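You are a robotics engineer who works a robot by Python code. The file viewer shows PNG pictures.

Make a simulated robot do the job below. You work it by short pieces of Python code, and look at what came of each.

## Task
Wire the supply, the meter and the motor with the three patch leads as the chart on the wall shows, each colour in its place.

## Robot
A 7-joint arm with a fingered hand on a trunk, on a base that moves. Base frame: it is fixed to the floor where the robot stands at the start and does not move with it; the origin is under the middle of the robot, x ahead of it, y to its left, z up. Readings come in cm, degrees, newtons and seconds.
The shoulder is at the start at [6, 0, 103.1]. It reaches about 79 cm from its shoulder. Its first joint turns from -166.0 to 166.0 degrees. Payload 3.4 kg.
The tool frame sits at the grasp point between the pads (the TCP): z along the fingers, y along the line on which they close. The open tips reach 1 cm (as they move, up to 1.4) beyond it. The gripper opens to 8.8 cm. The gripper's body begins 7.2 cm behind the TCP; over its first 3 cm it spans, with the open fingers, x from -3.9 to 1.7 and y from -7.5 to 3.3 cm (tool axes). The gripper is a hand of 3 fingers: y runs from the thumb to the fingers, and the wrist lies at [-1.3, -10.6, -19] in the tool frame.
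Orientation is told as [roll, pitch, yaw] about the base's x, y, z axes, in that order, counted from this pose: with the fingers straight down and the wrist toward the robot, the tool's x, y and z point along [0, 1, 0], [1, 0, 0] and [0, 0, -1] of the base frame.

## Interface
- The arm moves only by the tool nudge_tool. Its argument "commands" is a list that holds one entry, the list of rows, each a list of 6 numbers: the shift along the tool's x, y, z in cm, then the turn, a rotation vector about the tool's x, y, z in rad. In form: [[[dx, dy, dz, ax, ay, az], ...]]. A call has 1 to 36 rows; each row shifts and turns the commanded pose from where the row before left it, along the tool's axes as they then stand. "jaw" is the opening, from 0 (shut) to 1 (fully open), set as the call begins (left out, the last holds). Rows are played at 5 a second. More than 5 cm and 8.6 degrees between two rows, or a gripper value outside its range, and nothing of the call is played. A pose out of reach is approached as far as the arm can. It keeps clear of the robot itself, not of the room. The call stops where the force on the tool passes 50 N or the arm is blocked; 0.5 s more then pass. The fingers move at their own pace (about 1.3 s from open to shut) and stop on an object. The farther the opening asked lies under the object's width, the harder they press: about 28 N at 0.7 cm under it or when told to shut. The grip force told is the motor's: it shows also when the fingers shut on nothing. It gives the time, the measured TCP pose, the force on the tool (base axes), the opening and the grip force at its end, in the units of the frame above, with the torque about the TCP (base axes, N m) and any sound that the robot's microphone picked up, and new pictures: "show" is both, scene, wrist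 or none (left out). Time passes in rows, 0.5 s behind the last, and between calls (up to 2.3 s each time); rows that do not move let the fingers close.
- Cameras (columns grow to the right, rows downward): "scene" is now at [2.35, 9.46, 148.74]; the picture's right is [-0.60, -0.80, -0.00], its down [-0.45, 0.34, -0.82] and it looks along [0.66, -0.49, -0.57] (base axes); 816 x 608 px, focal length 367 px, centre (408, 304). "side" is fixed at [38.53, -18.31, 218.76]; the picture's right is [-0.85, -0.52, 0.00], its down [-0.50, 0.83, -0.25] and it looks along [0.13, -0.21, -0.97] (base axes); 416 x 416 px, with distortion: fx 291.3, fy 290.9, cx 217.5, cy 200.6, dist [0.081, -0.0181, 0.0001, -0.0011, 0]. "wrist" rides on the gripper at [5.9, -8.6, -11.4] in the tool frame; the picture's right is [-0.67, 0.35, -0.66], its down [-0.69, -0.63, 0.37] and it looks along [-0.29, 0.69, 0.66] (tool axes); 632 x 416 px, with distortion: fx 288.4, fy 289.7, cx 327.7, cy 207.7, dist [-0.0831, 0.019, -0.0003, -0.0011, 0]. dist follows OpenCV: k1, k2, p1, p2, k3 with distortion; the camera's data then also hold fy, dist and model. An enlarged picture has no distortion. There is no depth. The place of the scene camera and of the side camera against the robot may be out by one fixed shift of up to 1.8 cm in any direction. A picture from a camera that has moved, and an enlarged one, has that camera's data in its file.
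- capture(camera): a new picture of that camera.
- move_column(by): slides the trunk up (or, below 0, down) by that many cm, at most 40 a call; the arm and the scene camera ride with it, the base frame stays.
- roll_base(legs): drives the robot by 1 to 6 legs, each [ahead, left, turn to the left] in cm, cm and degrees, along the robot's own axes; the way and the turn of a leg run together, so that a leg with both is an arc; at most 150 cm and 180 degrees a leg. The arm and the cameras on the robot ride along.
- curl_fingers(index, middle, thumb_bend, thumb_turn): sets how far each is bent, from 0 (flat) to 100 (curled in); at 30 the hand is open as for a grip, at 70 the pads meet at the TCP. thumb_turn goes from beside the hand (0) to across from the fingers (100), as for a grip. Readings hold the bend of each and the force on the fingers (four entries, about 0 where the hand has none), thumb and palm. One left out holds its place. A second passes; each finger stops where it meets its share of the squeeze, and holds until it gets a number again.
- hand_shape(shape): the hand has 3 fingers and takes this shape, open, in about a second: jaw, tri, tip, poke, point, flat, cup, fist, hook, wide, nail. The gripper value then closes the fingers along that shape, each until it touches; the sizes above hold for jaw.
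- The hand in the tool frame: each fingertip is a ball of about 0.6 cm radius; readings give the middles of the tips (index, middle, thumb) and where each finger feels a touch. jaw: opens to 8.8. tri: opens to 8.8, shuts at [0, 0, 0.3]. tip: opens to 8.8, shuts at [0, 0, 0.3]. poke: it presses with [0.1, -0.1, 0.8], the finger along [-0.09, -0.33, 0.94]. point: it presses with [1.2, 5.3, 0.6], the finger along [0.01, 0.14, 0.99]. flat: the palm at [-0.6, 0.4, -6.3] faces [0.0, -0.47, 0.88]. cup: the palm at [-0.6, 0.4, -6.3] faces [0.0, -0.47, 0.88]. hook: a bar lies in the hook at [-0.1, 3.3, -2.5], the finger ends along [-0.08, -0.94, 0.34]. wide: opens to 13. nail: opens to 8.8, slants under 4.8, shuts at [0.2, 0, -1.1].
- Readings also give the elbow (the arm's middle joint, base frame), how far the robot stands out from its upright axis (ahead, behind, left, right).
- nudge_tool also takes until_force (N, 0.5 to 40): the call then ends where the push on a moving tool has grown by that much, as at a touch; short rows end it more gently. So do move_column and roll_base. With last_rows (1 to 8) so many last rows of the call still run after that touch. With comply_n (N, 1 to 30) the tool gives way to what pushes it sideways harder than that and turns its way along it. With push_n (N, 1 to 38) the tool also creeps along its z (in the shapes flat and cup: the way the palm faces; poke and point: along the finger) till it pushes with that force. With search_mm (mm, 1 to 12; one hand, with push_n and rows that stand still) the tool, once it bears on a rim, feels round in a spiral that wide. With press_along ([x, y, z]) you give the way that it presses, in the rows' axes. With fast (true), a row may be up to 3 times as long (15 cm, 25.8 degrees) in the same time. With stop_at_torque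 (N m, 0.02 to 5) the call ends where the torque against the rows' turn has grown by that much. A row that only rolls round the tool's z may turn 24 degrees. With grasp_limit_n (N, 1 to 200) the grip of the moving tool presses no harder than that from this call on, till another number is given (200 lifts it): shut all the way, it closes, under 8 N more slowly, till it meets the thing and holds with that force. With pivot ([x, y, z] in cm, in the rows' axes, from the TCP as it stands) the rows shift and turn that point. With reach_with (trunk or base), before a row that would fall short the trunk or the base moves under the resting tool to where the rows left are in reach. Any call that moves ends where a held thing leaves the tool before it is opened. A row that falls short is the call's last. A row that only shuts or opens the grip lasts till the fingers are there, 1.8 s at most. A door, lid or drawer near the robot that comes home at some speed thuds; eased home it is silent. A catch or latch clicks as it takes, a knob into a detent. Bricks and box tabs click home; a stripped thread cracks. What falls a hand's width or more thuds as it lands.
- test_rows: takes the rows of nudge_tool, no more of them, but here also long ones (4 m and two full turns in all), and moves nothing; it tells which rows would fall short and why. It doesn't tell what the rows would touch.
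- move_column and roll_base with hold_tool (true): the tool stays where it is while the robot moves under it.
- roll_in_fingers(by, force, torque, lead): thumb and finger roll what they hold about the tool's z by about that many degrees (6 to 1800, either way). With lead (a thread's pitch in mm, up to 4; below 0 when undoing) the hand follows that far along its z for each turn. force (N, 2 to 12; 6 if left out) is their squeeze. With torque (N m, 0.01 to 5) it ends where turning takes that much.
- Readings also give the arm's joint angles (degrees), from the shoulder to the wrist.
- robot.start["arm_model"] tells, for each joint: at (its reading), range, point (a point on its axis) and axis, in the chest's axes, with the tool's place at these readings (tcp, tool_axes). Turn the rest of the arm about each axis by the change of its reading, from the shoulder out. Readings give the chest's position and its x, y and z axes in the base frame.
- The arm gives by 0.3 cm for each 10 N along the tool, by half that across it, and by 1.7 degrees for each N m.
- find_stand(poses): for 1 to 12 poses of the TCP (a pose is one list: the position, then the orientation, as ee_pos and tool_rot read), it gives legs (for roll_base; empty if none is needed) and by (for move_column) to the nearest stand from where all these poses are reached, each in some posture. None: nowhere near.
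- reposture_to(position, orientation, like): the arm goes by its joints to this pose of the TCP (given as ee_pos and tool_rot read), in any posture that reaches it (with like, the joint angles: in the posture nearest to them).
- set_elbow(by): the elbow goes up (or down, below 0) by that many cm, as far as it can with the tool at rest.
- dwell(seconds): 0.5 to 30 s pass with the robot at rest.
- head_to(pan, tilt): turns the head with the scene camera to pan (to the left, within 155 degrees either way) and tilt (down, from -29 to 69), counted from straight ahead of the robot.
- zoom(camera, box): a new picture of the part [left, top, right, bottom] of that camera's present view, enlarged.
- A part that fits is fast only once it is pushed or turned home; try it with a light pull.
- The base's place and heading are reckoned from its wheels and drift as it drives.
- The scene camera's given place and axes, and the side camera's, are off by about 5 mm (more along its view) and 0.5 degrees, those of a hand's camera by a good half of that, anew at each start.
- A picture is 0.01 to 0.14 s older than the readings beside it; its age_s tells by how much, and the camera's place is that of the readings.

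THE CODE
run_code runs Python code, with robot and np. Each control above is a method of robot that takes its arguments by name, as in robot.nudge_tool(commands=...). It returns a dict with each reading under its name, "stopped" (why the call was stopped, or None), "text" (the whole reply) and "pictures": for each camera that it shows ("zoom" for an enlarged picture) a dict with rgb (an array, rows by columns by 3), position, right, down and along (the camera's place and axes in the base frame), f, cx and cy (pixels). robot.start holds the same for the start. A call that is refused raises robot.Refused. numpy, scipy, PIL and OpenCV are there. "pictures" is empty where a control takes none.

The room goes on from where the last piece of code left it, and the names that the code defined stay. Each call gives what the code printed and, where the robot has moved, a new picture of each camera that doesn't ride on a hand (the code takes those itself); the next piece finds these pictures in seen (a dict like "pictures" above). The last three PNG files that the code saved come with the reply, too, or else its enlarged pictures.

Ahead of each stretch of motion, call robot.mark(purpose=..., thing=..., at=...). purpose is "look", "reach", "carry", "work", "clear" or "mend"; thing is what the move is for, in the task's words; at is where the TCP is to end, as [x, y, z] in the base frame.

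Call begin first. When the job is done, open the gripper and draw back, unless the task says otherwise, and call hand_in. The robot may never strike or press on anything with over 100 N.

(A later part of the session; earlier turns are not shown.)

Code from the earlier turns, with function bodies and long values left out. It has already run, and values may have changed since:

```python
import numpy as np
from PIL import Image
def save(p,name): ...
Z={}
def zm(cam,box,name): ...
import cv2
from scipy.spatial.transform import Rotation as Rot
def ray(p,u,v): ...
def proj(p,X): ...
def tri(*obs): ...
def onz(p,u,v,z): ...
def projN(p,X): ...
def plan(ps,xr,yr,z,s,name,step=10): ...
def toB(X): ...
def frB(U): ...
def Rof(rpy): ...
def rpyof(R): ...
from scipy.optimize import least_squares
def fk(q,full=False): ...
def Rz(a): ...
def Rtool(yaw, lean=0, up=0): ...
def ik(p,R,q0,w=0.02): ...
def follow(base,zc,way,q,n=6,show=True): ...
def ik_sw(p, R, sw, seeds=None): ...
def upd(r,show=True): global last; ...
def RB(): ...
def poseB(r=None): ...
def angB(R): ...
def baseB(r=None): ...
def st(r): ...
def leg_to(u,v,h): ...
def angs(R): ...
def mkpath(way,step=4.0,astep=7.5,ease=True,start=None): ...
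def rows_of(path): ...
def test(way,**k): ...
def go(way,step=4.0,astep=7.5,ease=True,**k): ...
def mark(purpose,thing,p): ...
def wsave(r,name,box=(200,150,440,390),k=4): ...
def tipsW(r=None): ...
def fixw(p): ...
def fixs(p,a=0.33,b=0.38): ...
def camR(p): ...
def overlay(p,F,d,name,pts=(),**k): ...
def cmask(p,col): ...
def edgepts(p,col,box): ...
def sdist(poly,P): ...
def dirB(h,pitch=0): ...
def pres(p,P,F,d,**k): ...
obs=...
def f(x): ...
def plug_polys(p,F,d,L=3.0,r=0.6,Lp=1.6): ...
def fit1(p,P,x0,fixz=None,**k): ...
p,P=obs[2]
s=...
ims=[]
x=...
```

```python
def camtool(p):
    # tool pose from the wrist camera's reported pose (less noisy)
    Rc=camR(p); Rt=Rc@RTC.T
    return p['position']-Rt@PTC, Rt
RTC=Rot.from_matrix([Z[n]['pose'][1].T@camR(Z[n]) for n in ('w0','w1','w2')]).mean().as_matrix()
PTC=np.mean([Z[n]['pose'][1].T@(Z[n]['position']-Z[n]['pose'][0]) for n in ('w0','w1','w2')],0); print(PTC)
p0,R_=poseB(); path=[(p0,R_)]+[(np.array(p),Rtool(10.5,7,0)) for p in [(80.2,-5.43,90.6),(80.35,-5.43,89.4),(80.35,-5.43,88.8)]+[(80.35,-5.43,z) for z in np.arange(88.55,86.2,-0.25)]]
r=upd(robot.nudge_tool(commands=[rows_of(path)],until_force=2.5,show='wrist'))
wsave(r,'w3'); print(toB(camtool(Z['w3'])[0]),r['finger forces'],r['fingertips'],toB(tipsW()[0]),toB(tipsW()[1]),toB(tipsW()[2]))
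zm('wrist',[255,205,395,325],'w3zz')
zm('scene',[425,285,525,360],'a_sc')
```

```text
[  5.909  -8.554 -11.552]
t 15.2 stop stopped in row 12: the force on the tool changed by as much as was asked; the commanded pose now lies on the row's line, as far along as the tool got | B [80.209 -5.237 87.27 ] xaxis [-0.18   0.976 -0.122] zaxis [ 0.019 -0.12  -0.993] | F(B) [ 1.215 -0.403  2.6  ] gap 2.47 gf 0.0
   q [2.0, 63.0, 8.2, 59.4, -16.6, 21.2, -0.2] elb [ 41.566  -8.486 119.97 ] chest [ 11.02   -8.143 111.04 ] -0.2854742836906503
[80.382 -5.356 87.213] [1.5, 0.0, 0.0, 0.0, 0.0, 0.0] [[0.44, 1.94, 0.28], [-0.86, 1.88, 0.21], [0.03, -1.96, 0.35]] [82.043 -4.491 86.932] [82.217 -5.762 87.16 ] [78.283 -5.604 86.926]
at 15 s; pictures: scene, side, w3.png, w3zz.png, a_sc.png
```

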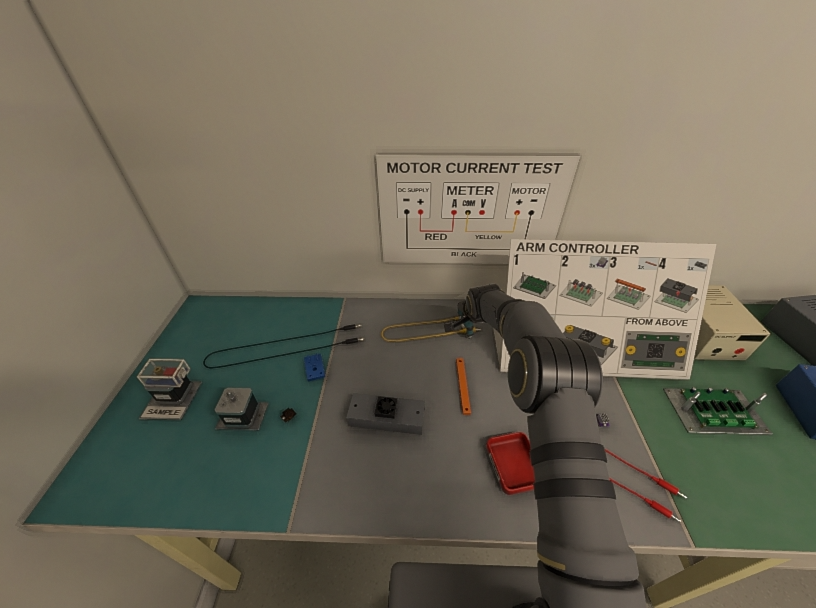

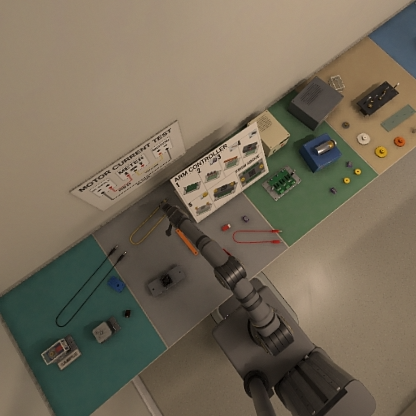

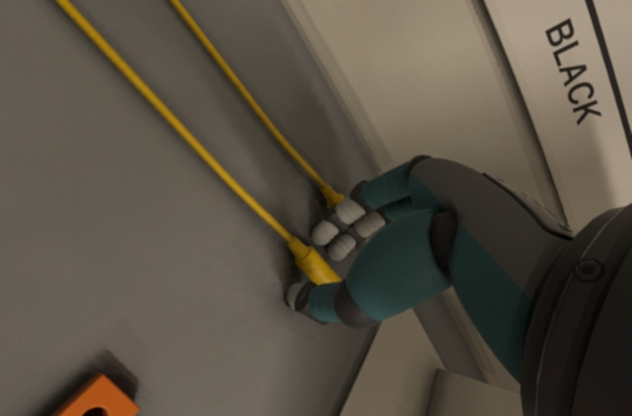

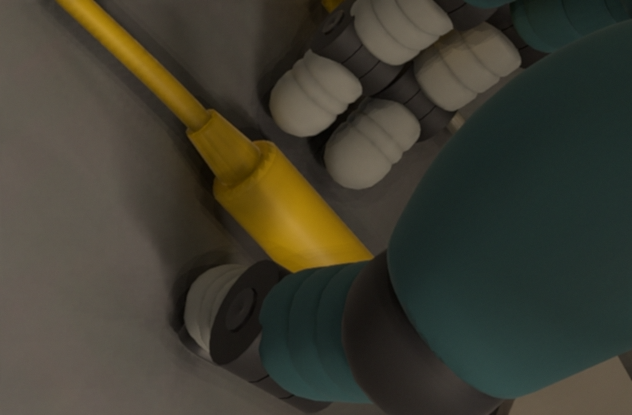

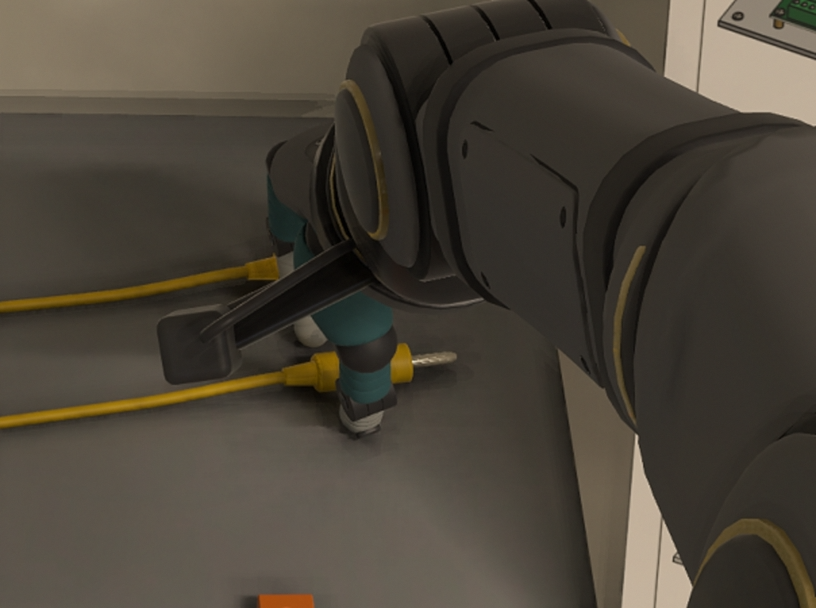

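```python
ZT=86.28; ZP=86.9
p=fixw(Z['w3zz']); P=edgepts(Z['w3zz'],'y',(186,112,360,255))
for o in [obs[0],obs[1],(p,P)]:
    x,e=fit1(*o,[80.8,-7.4,ZP,-79],fixz=ZP,r=0.62); print(x,e)
overlay(p,frB([x[0],x[1],ZP]),dirB(x[3]),'a.png',pts=tipsW(),r=0.62)
t,Rt=camtool(Z['w3']); print('front in tool',Rt.T@(frB([x[0],x[1],ZP])-t),Rt.T@dirB(x[3]))
```

```text
[ 80.869  -7.48   86.9   -80.194] 1.0763258952695267
[ 80.973  -7.446  86.914 -80.249] 1.0998463598736947
[ 81.038  -7.381  86.871 -78.532] 0.9090538726880562
front in tool [-2.057  0.276  0.564] [-0.993  0.016  0.12 ]
at 15 s; pictures: a.png
```

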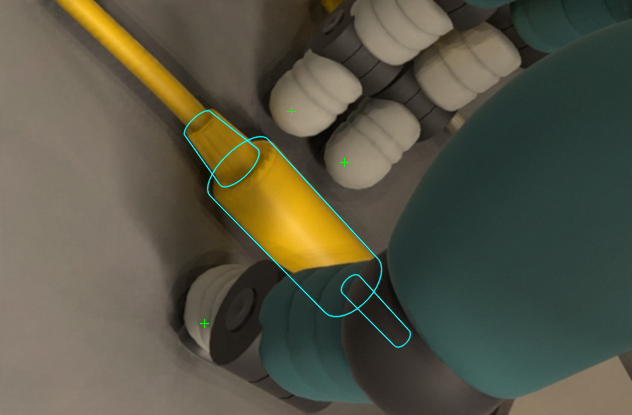

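```python
mark('reach','yellow lead, near plug',(80.55,-5.35,87.25))
r=upd(robot.nudge_tool(commands=[[[0,0.15,-0.04,0,0,0],[0]*6,[0]*6,[0]*6]],jaw=0.0,show='wrist'))
print(r['text'])
wsave(r,'w4'); zm('wrist',[255,205,395,325],'w4zz'); zm('scene',[425,285,525,360],'a_sc')
```

```text
t 16.7 stop None | B [80.422 -5.265 87.31 ] xaxis [-0.18   0.976 -0.124] zaxis [ 0.016 -0.123 -0.992] | F(B) [-0.848 -1.167  1.6  ] gap 0.54 gf 28.0
   q [2.0, 63.3, 8.3, 58.6, -16.6, 21.7, -0.4] elb [ 41.853  -8.657 119.71 ] chest [ 11.02   -8.143 111.04 ] -0.2908380584333763
t: 16.7
ee_pos: [73.6, -32.84, 87.31]
tool_rot: [-7.1, 0.4, -9.9]
force: [-1.2, -0.8, 1.6]
mean force: [-0.03, 0.09, 0.53]
wrist_torque: [-0.01, 0.06, 0.0]
finger_gap: 0.54
grasp_force: 28.0
shape: jaw
bend: [68.0, 67.0, 67.0, 100.0]
finger forces: [16.1, 9.7, 0.1, 0.1, 26.7, 0.0]
fingertips: [[0.28, 0.97, 0.26], [-0.82, 0.93, 0.26], [0.09, -0.89, 0.14]]
touch: [[0.51, 0.59, 0.32], [-0.8, 0.67, 0.42], [0.01, -0.64, 0.31]]
joint angles: [2.0, 63.3, 8.3, 58.6, -16.6, 21.7, -0.4]
elbow: [36.25, -22.64, 119.71]
joints allow a turn about the tool's z of: [60.0, -40.0]
trunk travel left (down, up): [-58.4, 0.6]
robot x, y, heading: [7.63, -11.35, -20.5]
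stands out: [73.8, 27.5, 26.5, 27.8]
chest position: [7.51, -11.46, 111.04]
chest axes: [[0.9361, -0.3517, -0.0001], [0.3517, 0.9361, -0.0005], [0.0002, 0.0004, 1.0]]
head pan, tilt: [1.9, 42.1]
at 17 s; pictures: scene, side, w4.png, w4zz.png, a_sc.png
```

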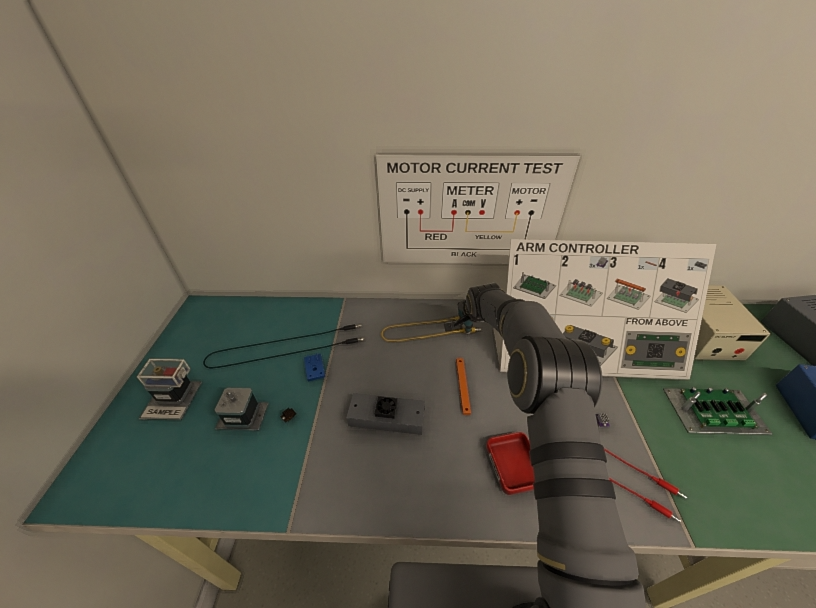

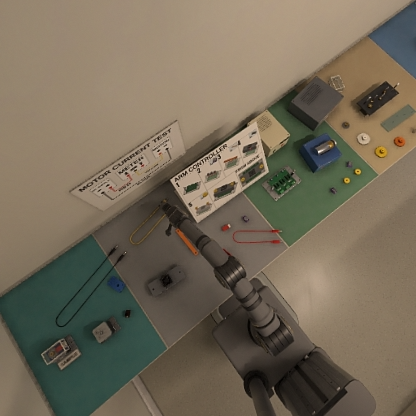

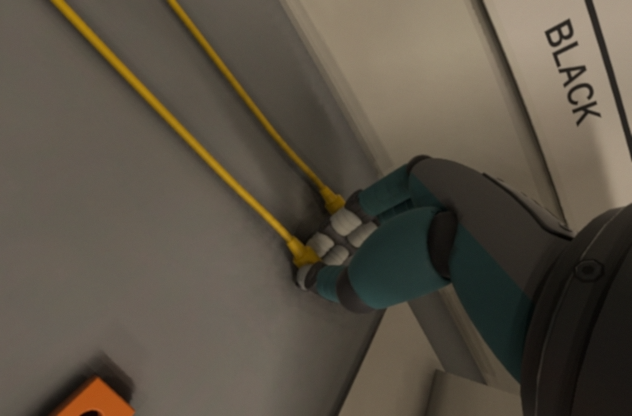

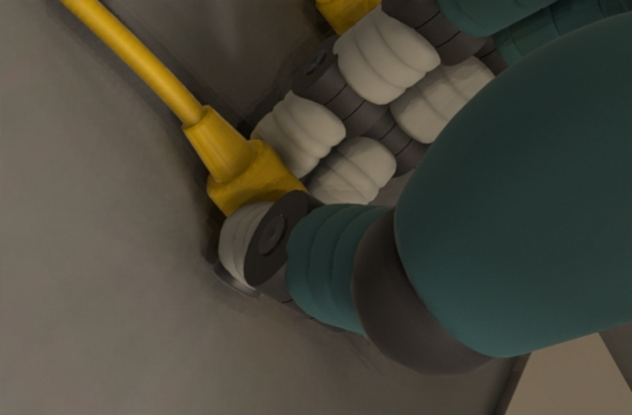

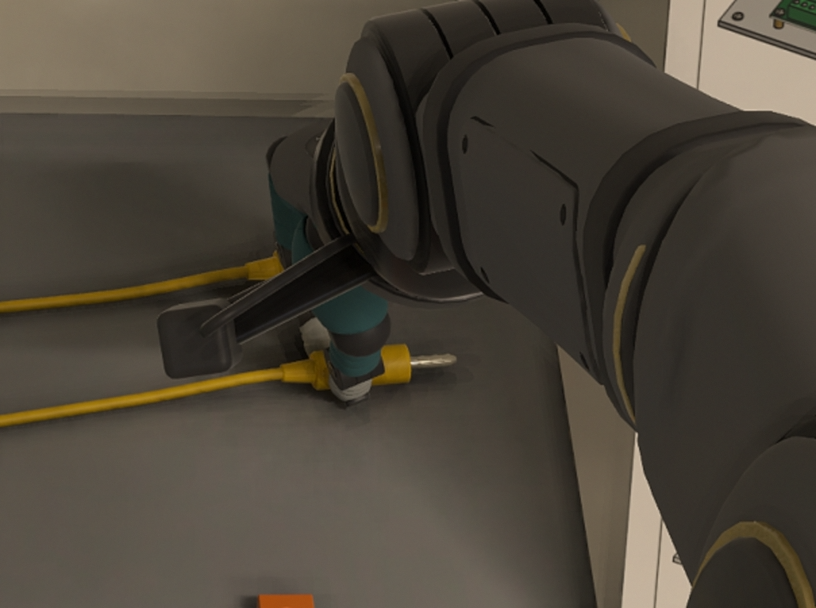

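```python
W=[((80.3,-4.8,93),(10.5,7,0)),((79.5,-1.5,110),(10.5,7,8)),((78,0,128),(11,7,27)),((76,1,139),(12,7,38))]
test(W,step=3.0)
mark('carry','yellow lead',(76,1,139))
r=go(W,step=3.0,show='wrist'); wsave(r,'w5'); print(r['finger forces'],r.get('touch'))
```

```text
20 rows
every row is in reach
fingertips at the last pose, as now bent (base frame): [[72.4, -25.0, 139.3], [72.1, -26.2, 139.4], [70.9, -25.2, 138.3]]
t 18.1 stop stopped in row 5: the held thing left the tool; the commanded pose is now the measured one | B [80.454 -4.773 93.1  ] xaxis [-0.178  0.976 -0.125] zaxis [ 0.028 -0.122 -0.992] | F(B) [ 0.504  0.08  -0.3  ] gap 0.0 gf 17.0
   q [1.8, 55.7, 8.8, 61.2, -15.7, 26.0, -0.6] elb [ 40.347  -8.446 122.81 ] chest [ 11.093  -8.052 110.98 ] -0.2854742836906503
   rows 20 target [ 76.   1. 139.] ang [10.401  7.2    0.3  ]
[0.0, 0.1, 0.0, 0.1, 0.0, 0.1] None
at 18 s; pictures: scene, side, w5.png
```

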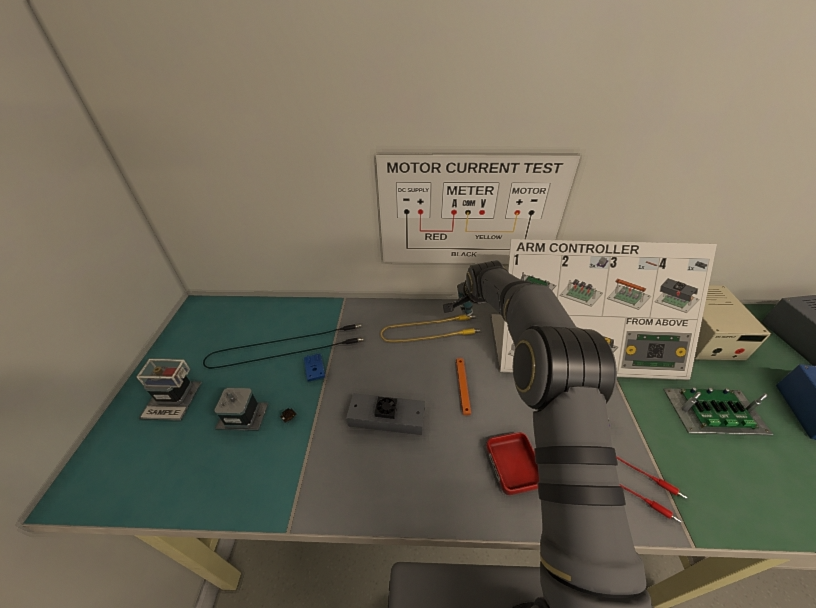

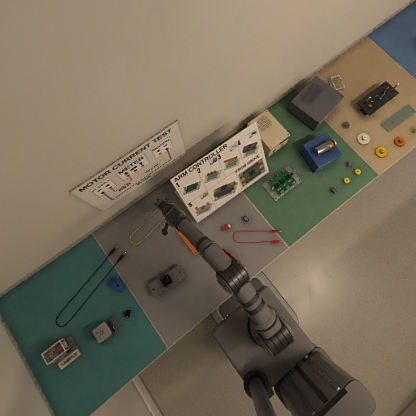

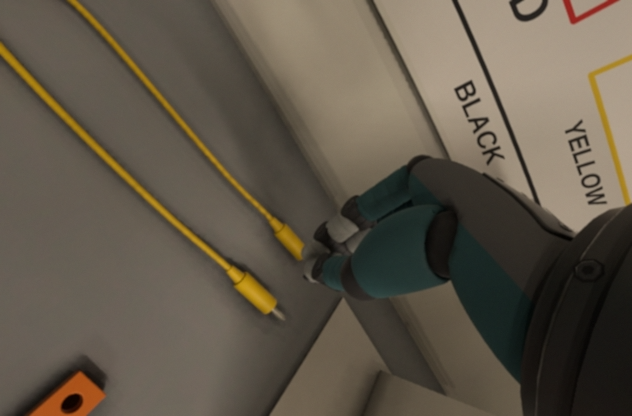

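```python
mark('mend','yellow lead, near plug',(80.0,-5.4,86.3))
r=upd(robot.hand_shape(shape='nail')); print(r['fingertips'],r['bend'])
r=go([((80.1,-5.3,90.5),(10.5,5,0))],step=1.2,jaw=0.27,show='wrist'); print(r['text'])
wsave(r,'w6'); zm('wrist',[235,185,415,335],'w6zz'); zm('scene',[425,280,525,355],'a_sc')
```

```text
t 19.0 stop None | B [80.4   -4.772 93.14 ] xaxis [-0.178  0.976 -0.125] zaxis [ 0.028 -0.122 -0.992] | F(B) [-0.267  0.434  0.3  ] gap 8.19 gf 0.0
   q [1.8, 55.7, 8.8, 61.2, -15.7, 26.0, -0.6] elb [ 40.347  -8.446 122.81 ] chest [ 11.117  -8.117 111.04 ] -0.2854742836906503
[[0.15, 4.81, 0.31], [-0.73, -0.33, -3.85], [-0.06, -4.51, 0.36]] [32.0, 92.0, 34.0, 99.0]
t 21.3 stop None | B [80.145 -5.207 90.59 ] xaxis [-0.18   0.98  -0.089] zaxis [ 0.018 -0.087 -0.996] | F(B) [ 0.194 -1.101  1.2  ] gap 2.39 gf 0.0
   q [4.1, 58.4, 10.7, 61.7, -14.6, 23.5, -2.5] elb [ 40.999  -9.634 121.78 ] chest [ 11.117  -8.117 111.04 ] -0.2854742836906503
   rows 5 target [80.1 -5.3 90.5] ang [10.401  5.1    0.1  ]
t: 21.3
ee_pos: [73.36, -32.69, 90.59]
tool_rot: [-5.1, -0.1, -9.9]
force: [-0.2, -1.1, 1.2]
wrist_torque: [-0.01, -0.01, -0.02]
finger_gap: 2.39
grasp_force: 0.0
shape: nail
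bend: [70.0, 93.0, 50.0, 100.0]
finger forces: [0.0, 0.1, 0.0, 0.0, 0.0, 0.0]
fingertips: [[0.21, 1.74, -0.98], [-0.71, -0.29, -4.0], [0.06, -1.84, -1.16]]
joint angles: [4.1, 58.4, 10.7, 61.7, -14.6, 23.5, -2.5]
elbow: [35.11, -23.26, 121.78]
joints allow a turn about the tool's z of: [60.0, -40.0]
trunk travel left (down, up): [-58.4, 0.6]
robot x, y, heading: [7.63, -11.35, -20.5]
stands out: [74.1, 27.5, 26.5, 27.8]
chest position: [7.61, -11.47, 111.04]
chest axes: [[0.9361, -0.3516, -0.0002], [0.3516, 0.9361, -0.0006], [0.0004, 0.0005, 1.0]]
head pan, tilt: [1.9, 42.1]
at 21 s; pictures: scene, side, w6.png, w6zz.png, a_sc.png
```

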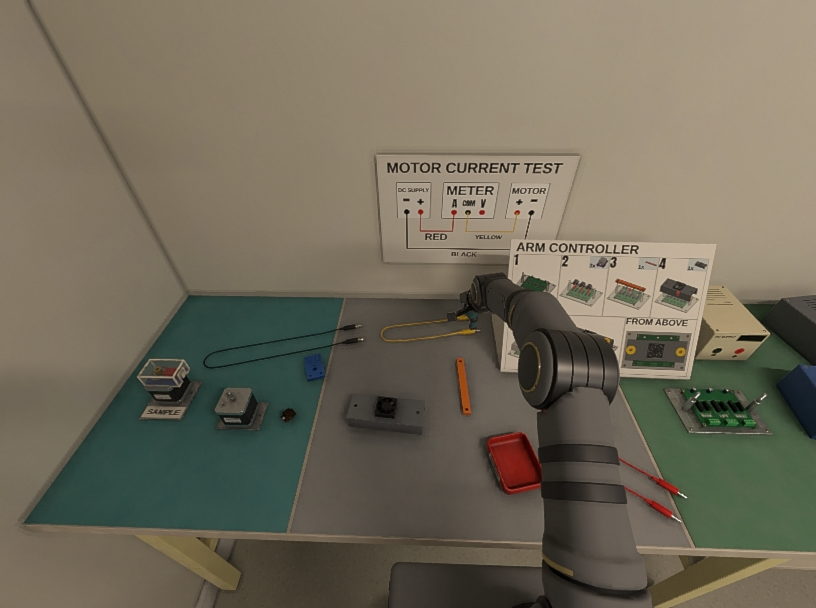

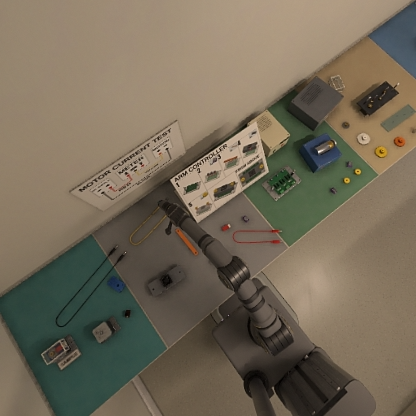

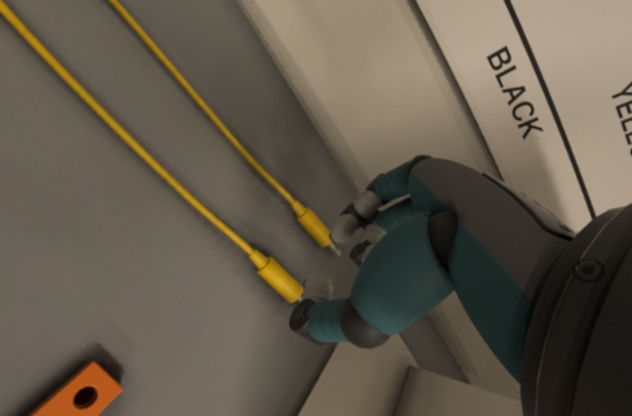

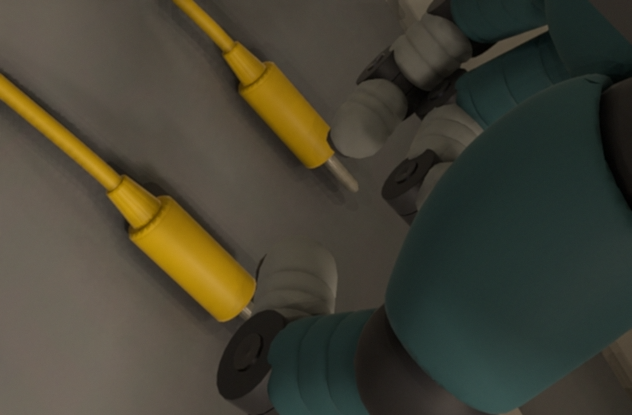

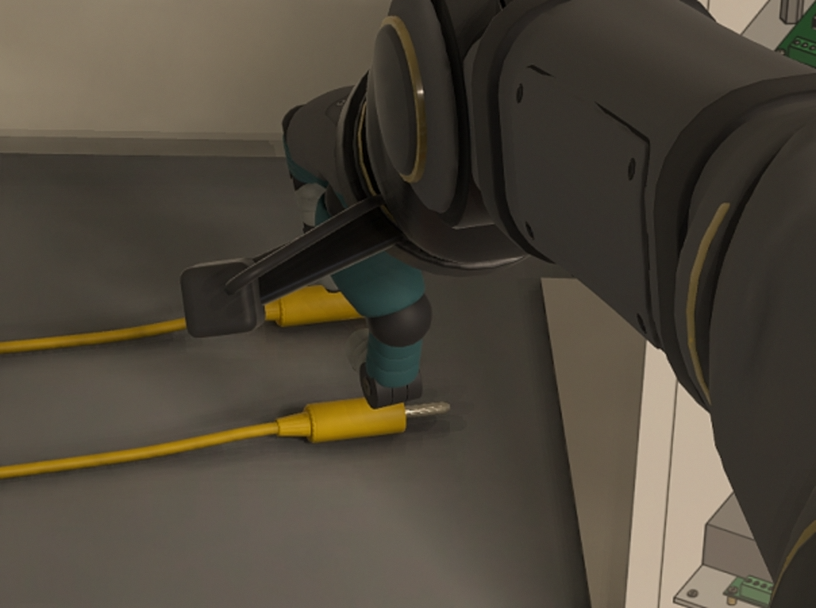

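```python
p=fixw(Z['w6zz']); P=edgepts(Z['w6zz'],'y',(110,178,262,325))
x,e=fit1(p,P,[80.3,-7.4,ZP,-79],fixz=ZP,r=0.62,L=2.97); print(x,e)
x2,e=fit1(p,P,[80.3,-7.4,ZP,-79],r=0.62,L=2.97); print(x2,e)
im=overlay(p,frB([x[0],x[1],ZP]),dirB(x[3]),None,pts=tipsW(),r=0.62,L=2.97)
for q in P.astype(int): im[q[1],q[0]]=(255,0,255)
Image.fromarray(cv2.resize(im,None,fx=1.5,fy=1.5)).save('a.png')
p=Z['a_sc']; P=edgepts(p,'y',(290,412,410,450)); P=np.r_[P,edgepts(p,'y',(290,395,355,412))]
print(fit1(p,P,[80.3,-7.4,ZP,-79],fixz=ZP,r=0.62,L=2.97), fit1(Z['y_sc2'],obs[2][1],[80.3,-7.4,ZP,-79],fixz=ZP,r=0.62,L=2.97))
```

```text
[ 80.497  -7.078  86.871 -79.994] 0.903537092505065
[ 80.279  -6.92   87.225 -79.952] 0.6238183169484863
(array([ 80.894,  -7.114,  86.9  , -79.676]), np.float64(0.4674664843299121)) (array([ 81.379,  -7.408,  86.9  , -79.241]), np.float64(0.6309625989388308))
at 21 s; pictures: a.png
```

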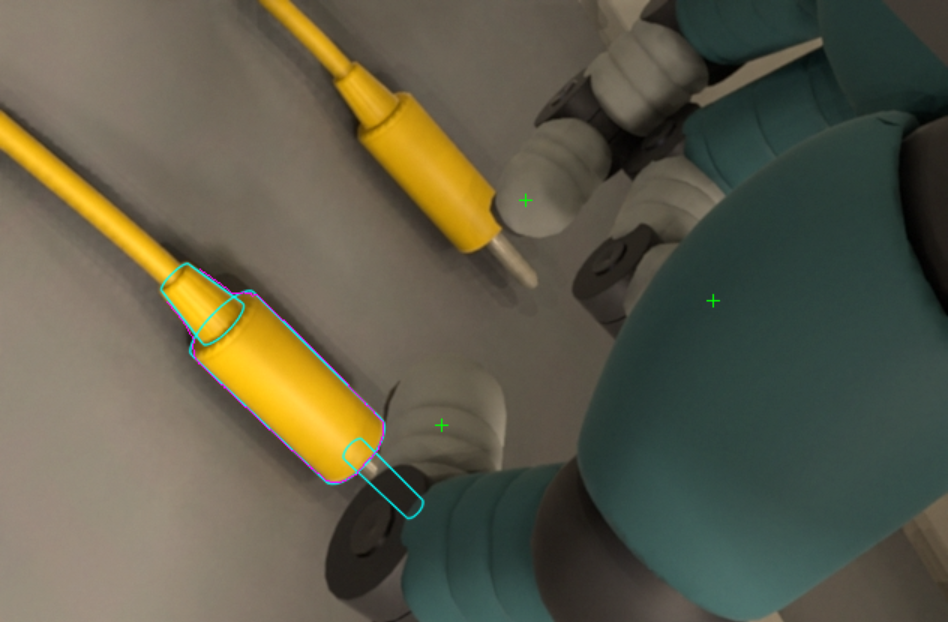

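```python
PIN=np.array([0.15,0,-1.05]); LEAN=10
def grasp_pose(F,h,back=2.1,lean=LEAN,z=ZP):
    R=Rtool(h+90,lean,0); d=np.array([np.cos(np.radians(h)),np.sin(np.radians(h)),0])
    return np.array([F[0],F[1],z])-back*d-R@PIN, R
def cpose():
    w=robot.capture(camera='wrist')['pictures']['wrist']; t,R=camtool(w); return toB(t),RB().T@R
def descend(g,R,force=2.5,top=1.0):
    p0,R_=cpose(); n=max(1,int(np.ceil((p0[2]-g[2]-top)/1.2)))
    sl=Rot.from_matrix(R_.T@R).as_rotvec(); path=[(p0,R_)]
    for i in range(1,n+1):
        s=min(1,i/max(1,n-1)); q=p0+(g-p0)*s; q[2]=p0[2]+(g[2]+top-p0[2])*i/n
        path.append((q,R_@Rot.from_rotvec(sl*s).as_matrix()))
    for dz in np.arange(top-0.25,-0.8,-0.25): path.append((g+[0,0,dz],R))
    return upd(robot.nudge_tool(commands=[rows_of(path)],until_force=force,show='wrist'))
g,Rg=grasp_pose((80.5,-7.08),-80); print(g)
r=descend(g,Rg); wsave(r,'w7'); print(cpose()[0],r['finger forces'],r['fingertips'],r.get('touch'))
zm('wrist',[235,185,415,335],'w7zz')
```

```text
[80.193 -5.337 85.892]
t 24.7 stop stopped in row 10: the force on the tool changed by as much as was asked; the commanded pose now lies on the row's line, as far along as the tool got | B [80.242 -5.182 85.92 ] xaxis [-0.172  0.97  -0.17 ] zaxis [ 0.026 -0.168 -0.985] | F(B) [0.024 0.222 0.   ] gap 2.38 gf 0.0
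   q [-2.1, 64.1, 2.8, 59.9, -17.3, 19.0, 3.5] elb [ 42.074  -7.178 119.42 ] chest [ 11.117  -8.117 111.04 ] -0.2854742836906503
[80.259 -5.283 85.749] [0.5, 0.0, 0.1, 0.0, 0.0, 0.0] [[0.16, 1.88, -1.17], [-0.71, -0.29, -4.0], [0.06, -1.84, -1.16]] [[0.5, 1.46, -0.44], None, None]
at 25 s; pictures: scene, side, w7.png, w7zz.png
```

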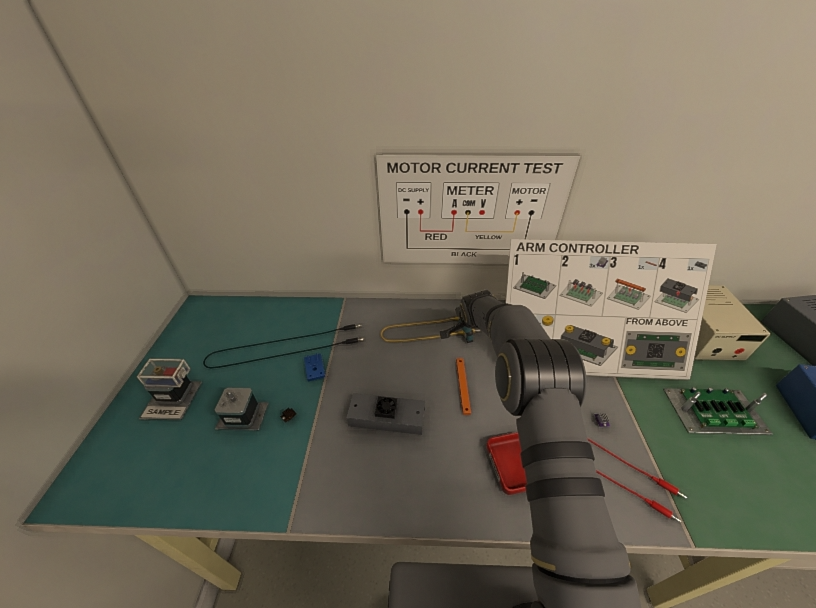

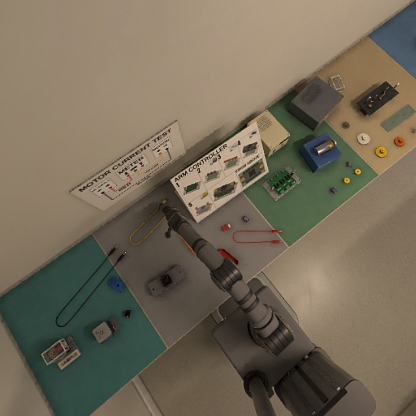

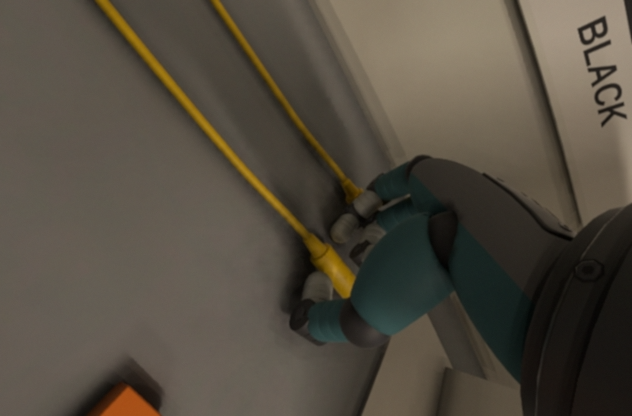

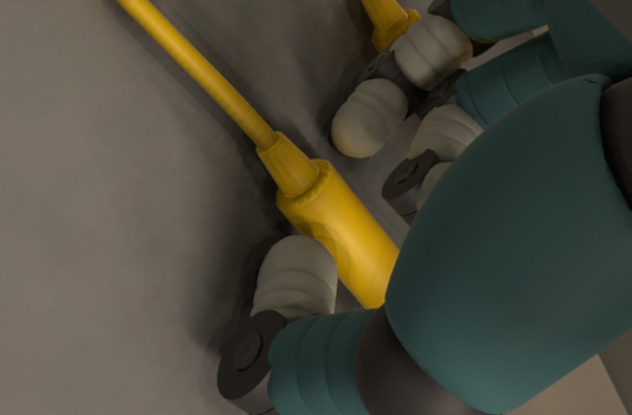

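```python
r=upd(robot.nudge_tool(commands=[[[0]*6]*3],jaw=0.0,grasp_limit_n=5,push_n=3,show='wrist'))
print(cpose()[0],r['finger forces'],r['fingertips'],r.get('touch'))
wsave(r,'w8'); zm('wrist',[255,195,395,315],'w8zz'); zm('scene',[425,285,525,360],'a_sc')
```

```text
t 27.0 stop None | B [80.281 -5.114 85.79 ] xaxis [-0.172  0.97  -0.17 ] zaxis [ 0.026 -0.168 -0.985] | F(B) [-0.139  0.375  2.8  ] gap 0.94 gf 4.4
   q [-2.0, 64.2, 2.9, 60.0, -17.3, 18.7, 3.4] elb [ 41.836  -6.765 119.45 ] chest [ 11.091  -8.105 111.04 ] -0.28345976283479857
[80.138 -5.282 85.734] [5.6, 0.0, 0.0, 0.0, 3.5, 0.0] [[0.3, 0.84, -1.15], [-0.66, -0.27, -4.72], [0.24, -1.32, -1.24]] [[0.36, 0.61, -0.93], None, [0.21, -0.82, -1.24]]
at 27 s; pictures: scene, side, w8.png, w8zz.png, a_sc.png
```

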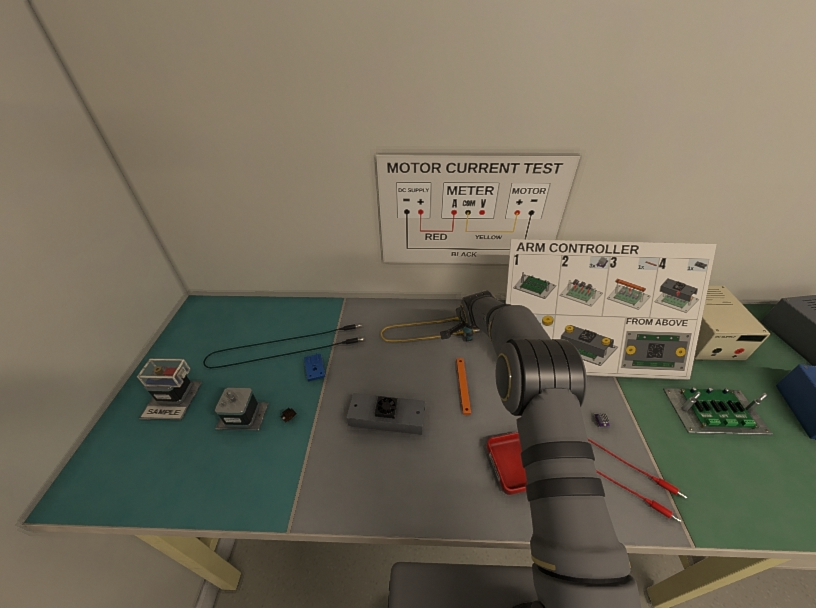

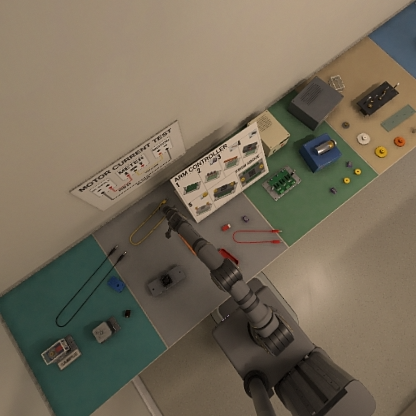

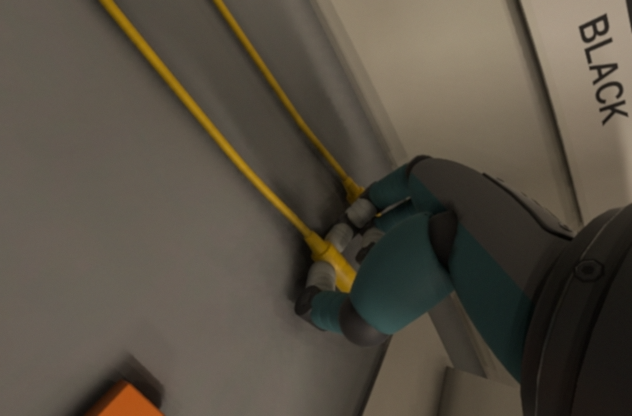

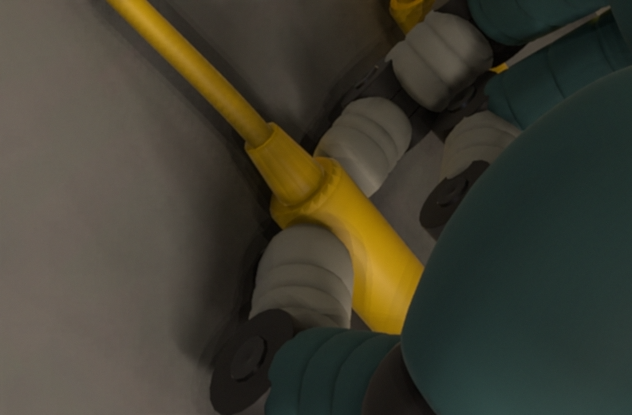

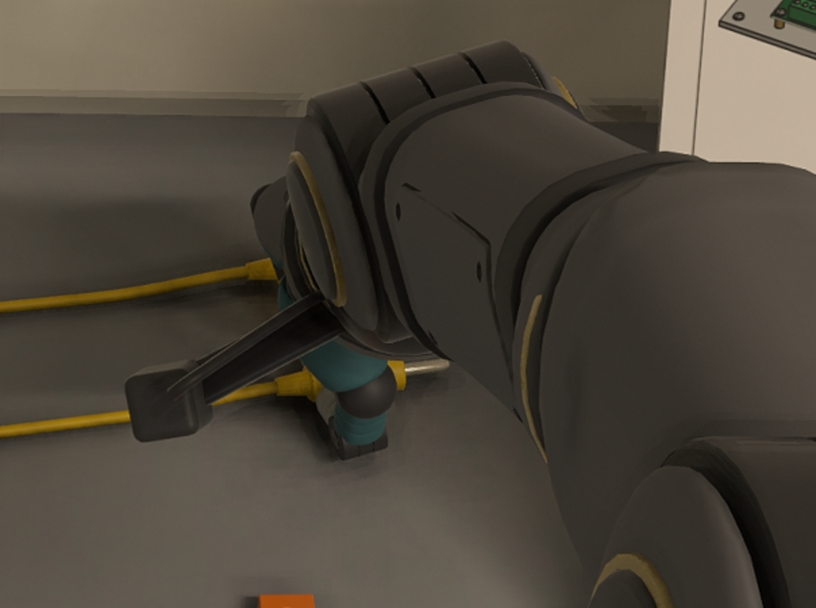

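```python
def shiftB(ds,R=None):
    R=poseB()[1] if R is None else R
    return [[float(x) for x in np.r_[R.T@np.array(d,float),0,0,0]] for d in ds]
mark('carry','yellow lead',(76,1,139))
r=upd(robot.nudge_tool(commands=[shiftB([(0,0,0.6),(0,0,0.8),(0,0,0.8),(0,0,0.8)])],show='wrist'))
print(cpose()[0],r['finger forces'],r['fingertips'],r.get('touch'))
wsave(r,'w9'); zm('wrist',[255,195,395,315],'w9zz'); zm('scene',[425,280,525,355],'a_sc')
```

```text
t 28.4 stop None | B [80.14  -5.166 88.51 ] xaxis [-0.172  0.97  -0.17 ] zaxis [ 0.026 -0.168 -0.985] | F(B) [0.212 0.292 0.6  ] gap 0.72 gf 4.6
   q [-1.7, 60.3, 3.6, 61.4, -17.0, 21.3, 2.6] elb [ 41.224  -7.418 120.75 ] chest [ 11.126  -8.114 111.04 ] -0.2854742836906503
[80.208 -5.192 88.551] [3.8, 0.0, 0.0, 0.0, 3.8, 0.0] [[0.26, 0.83, -1.03], [-0.69, -0.19, -4.74], [0.17, -1.23, -1.16]] [[0.16, 0.39, -0.71], None, [0.08, -0.79, -0.77]]
at 28 s; pictures: scene, side, w9.png, w9zz.png, a_sc.png
```

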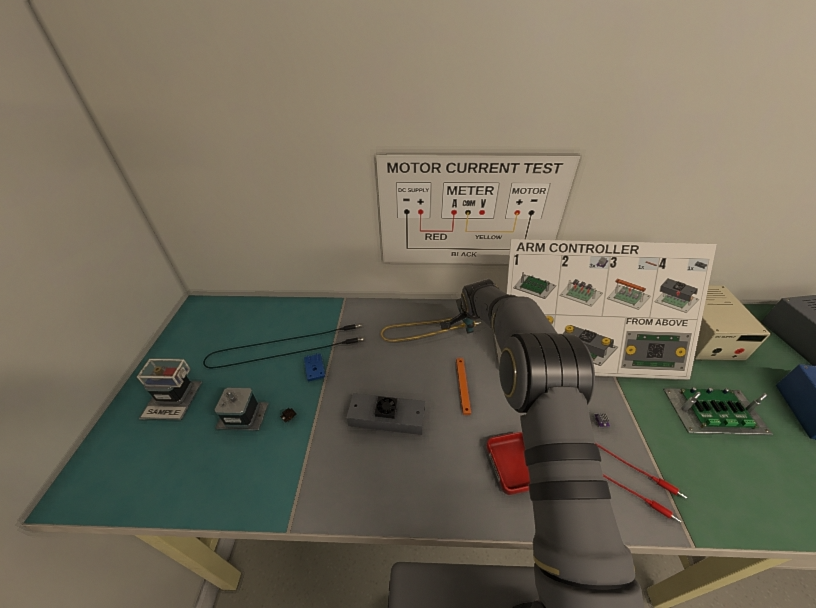

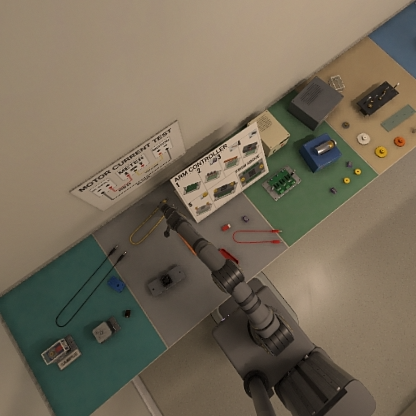

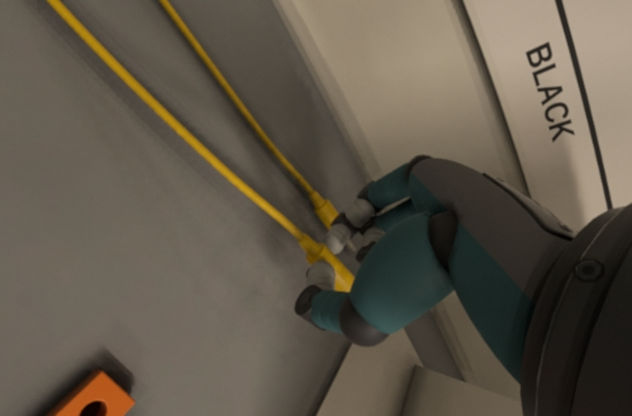

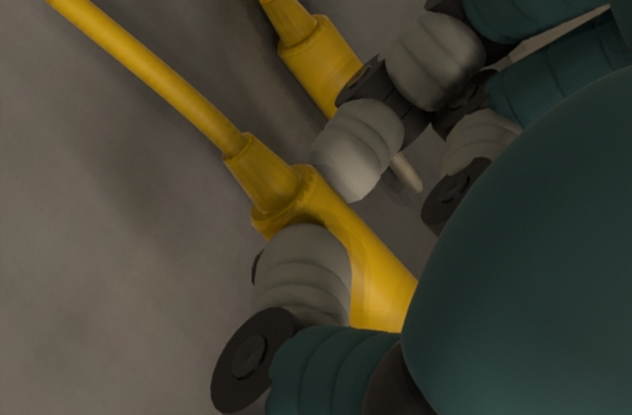

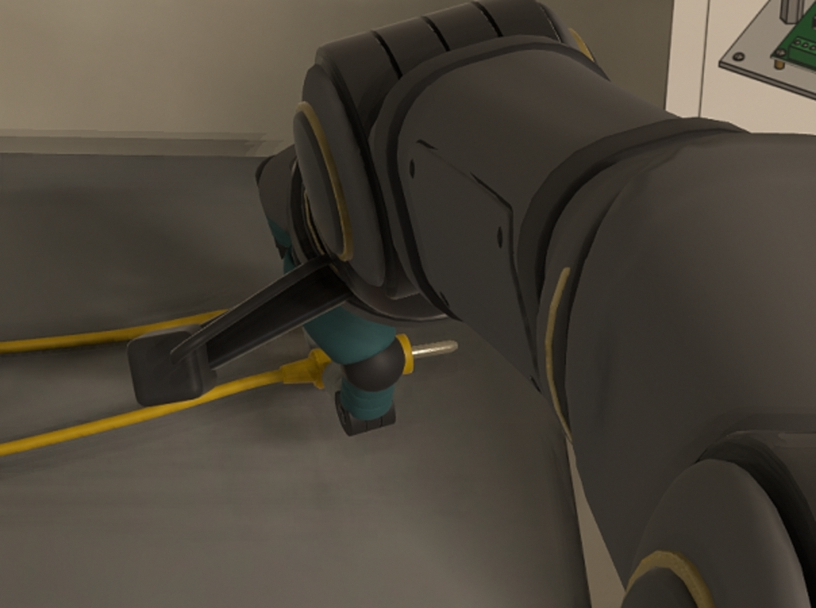

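```python
def showpts(p,P,name,k=1.5):
    im=np.clip(p['rgb']*1.5,0,255).astype(np.uint8).copy()
    for q in P.astype(int): im[q[1],q[0]]=(255,0,255)
    Image.fromarray(cv2.resize(im,None,fx=k,fy=k,interpolation=cv2.INTER_CUBIC)).save(name)
zm('wrist',[285,222,365,302],'w9z3'); zm('scene',[448,310,488,340],'a_sc')
showpts(Z['w9z3'],np.zeros((0,2)),'a.png',1.6)
showpts(Z['a_sc'],np.zeros((0,2)),'b.png',1.0)
print(Z['w9z3']['rgb'].shape,Z['a_sc']['f'])
```

```text
(415, 632, 3) 5873.6
at 28 s; pictures: a_sc.png, a.png, b.png
```

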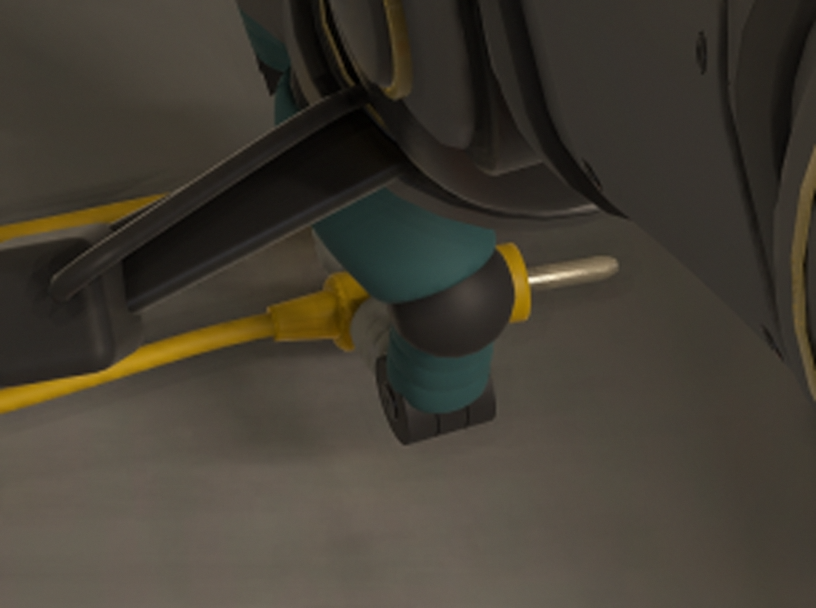

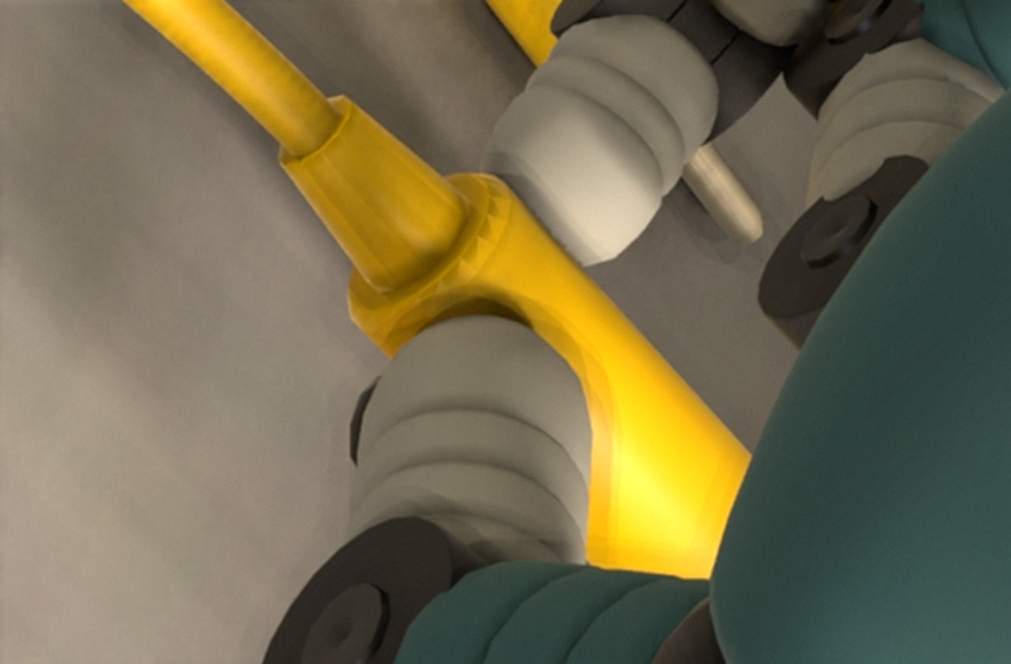

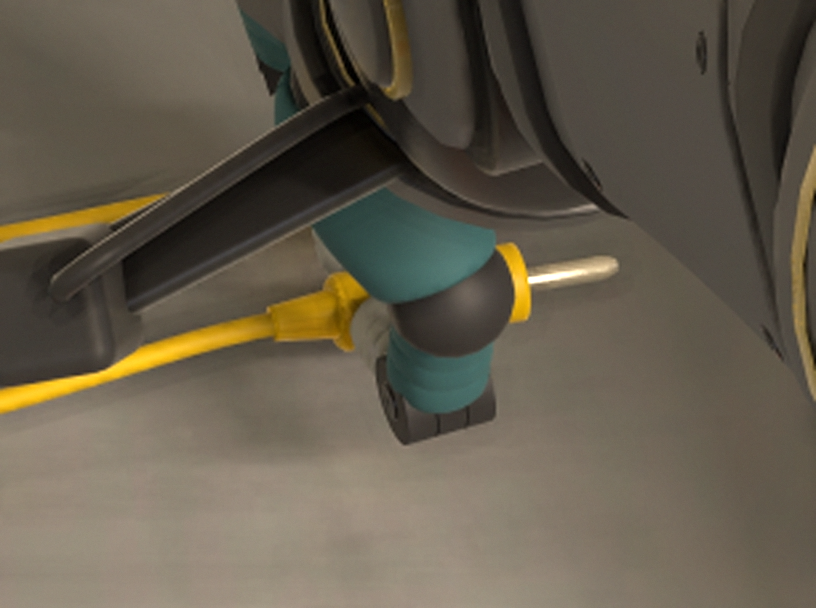

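```python
r=upd(robot.nudge_tool(commands=[shiftB([(0,0,0.2)]*5)],jaw=0.0,grasp_limit_n=12,show='wrist'))
print(cpose()[0],r['finger forces'],r['fingertips'],r.get('touch'))
wsave(r,'w10'); zm('wrist',[285,222,365,302],'w10z3'); zm('scene',[448,308,488,338],'a_sc')
showpts(Z['w10z3'],np.zeros((0,2)),'a.png',1.6)
```

```text
t 29.7 stop None | B [80.073 -5.244 89.62 ] xaxis [-0.172  0.97  -0.17 ] zaxis [ 0.024 -0.169 -0.985] | F(B) [-0.389 -0.677  0.4  ] gap 0.56 gf 12.5
   q [-1.3, 59.1, 4.1, 61.5, -16.8, 22.5, 2.1] elb [ 41.104  -7.409 121.45 ] chest [ 11.113  -8.108 111.04 ] -0.2854742836906503
[80.323 -5.257 89.56 ] [11.0, 0.1, 0.0, 0.1, 11.2, 0.1] [[0.26, 0.83, -1.03], [-0.83, -0.19, -4.97], [0.22, -1.18, -1.07]] [[-0.01, 0.41, -0.6], None, [0.0, -0.85, -0.58]]
at 30 s; pictures: scene, side, w10z3.png, a_sc.png, a.png
```

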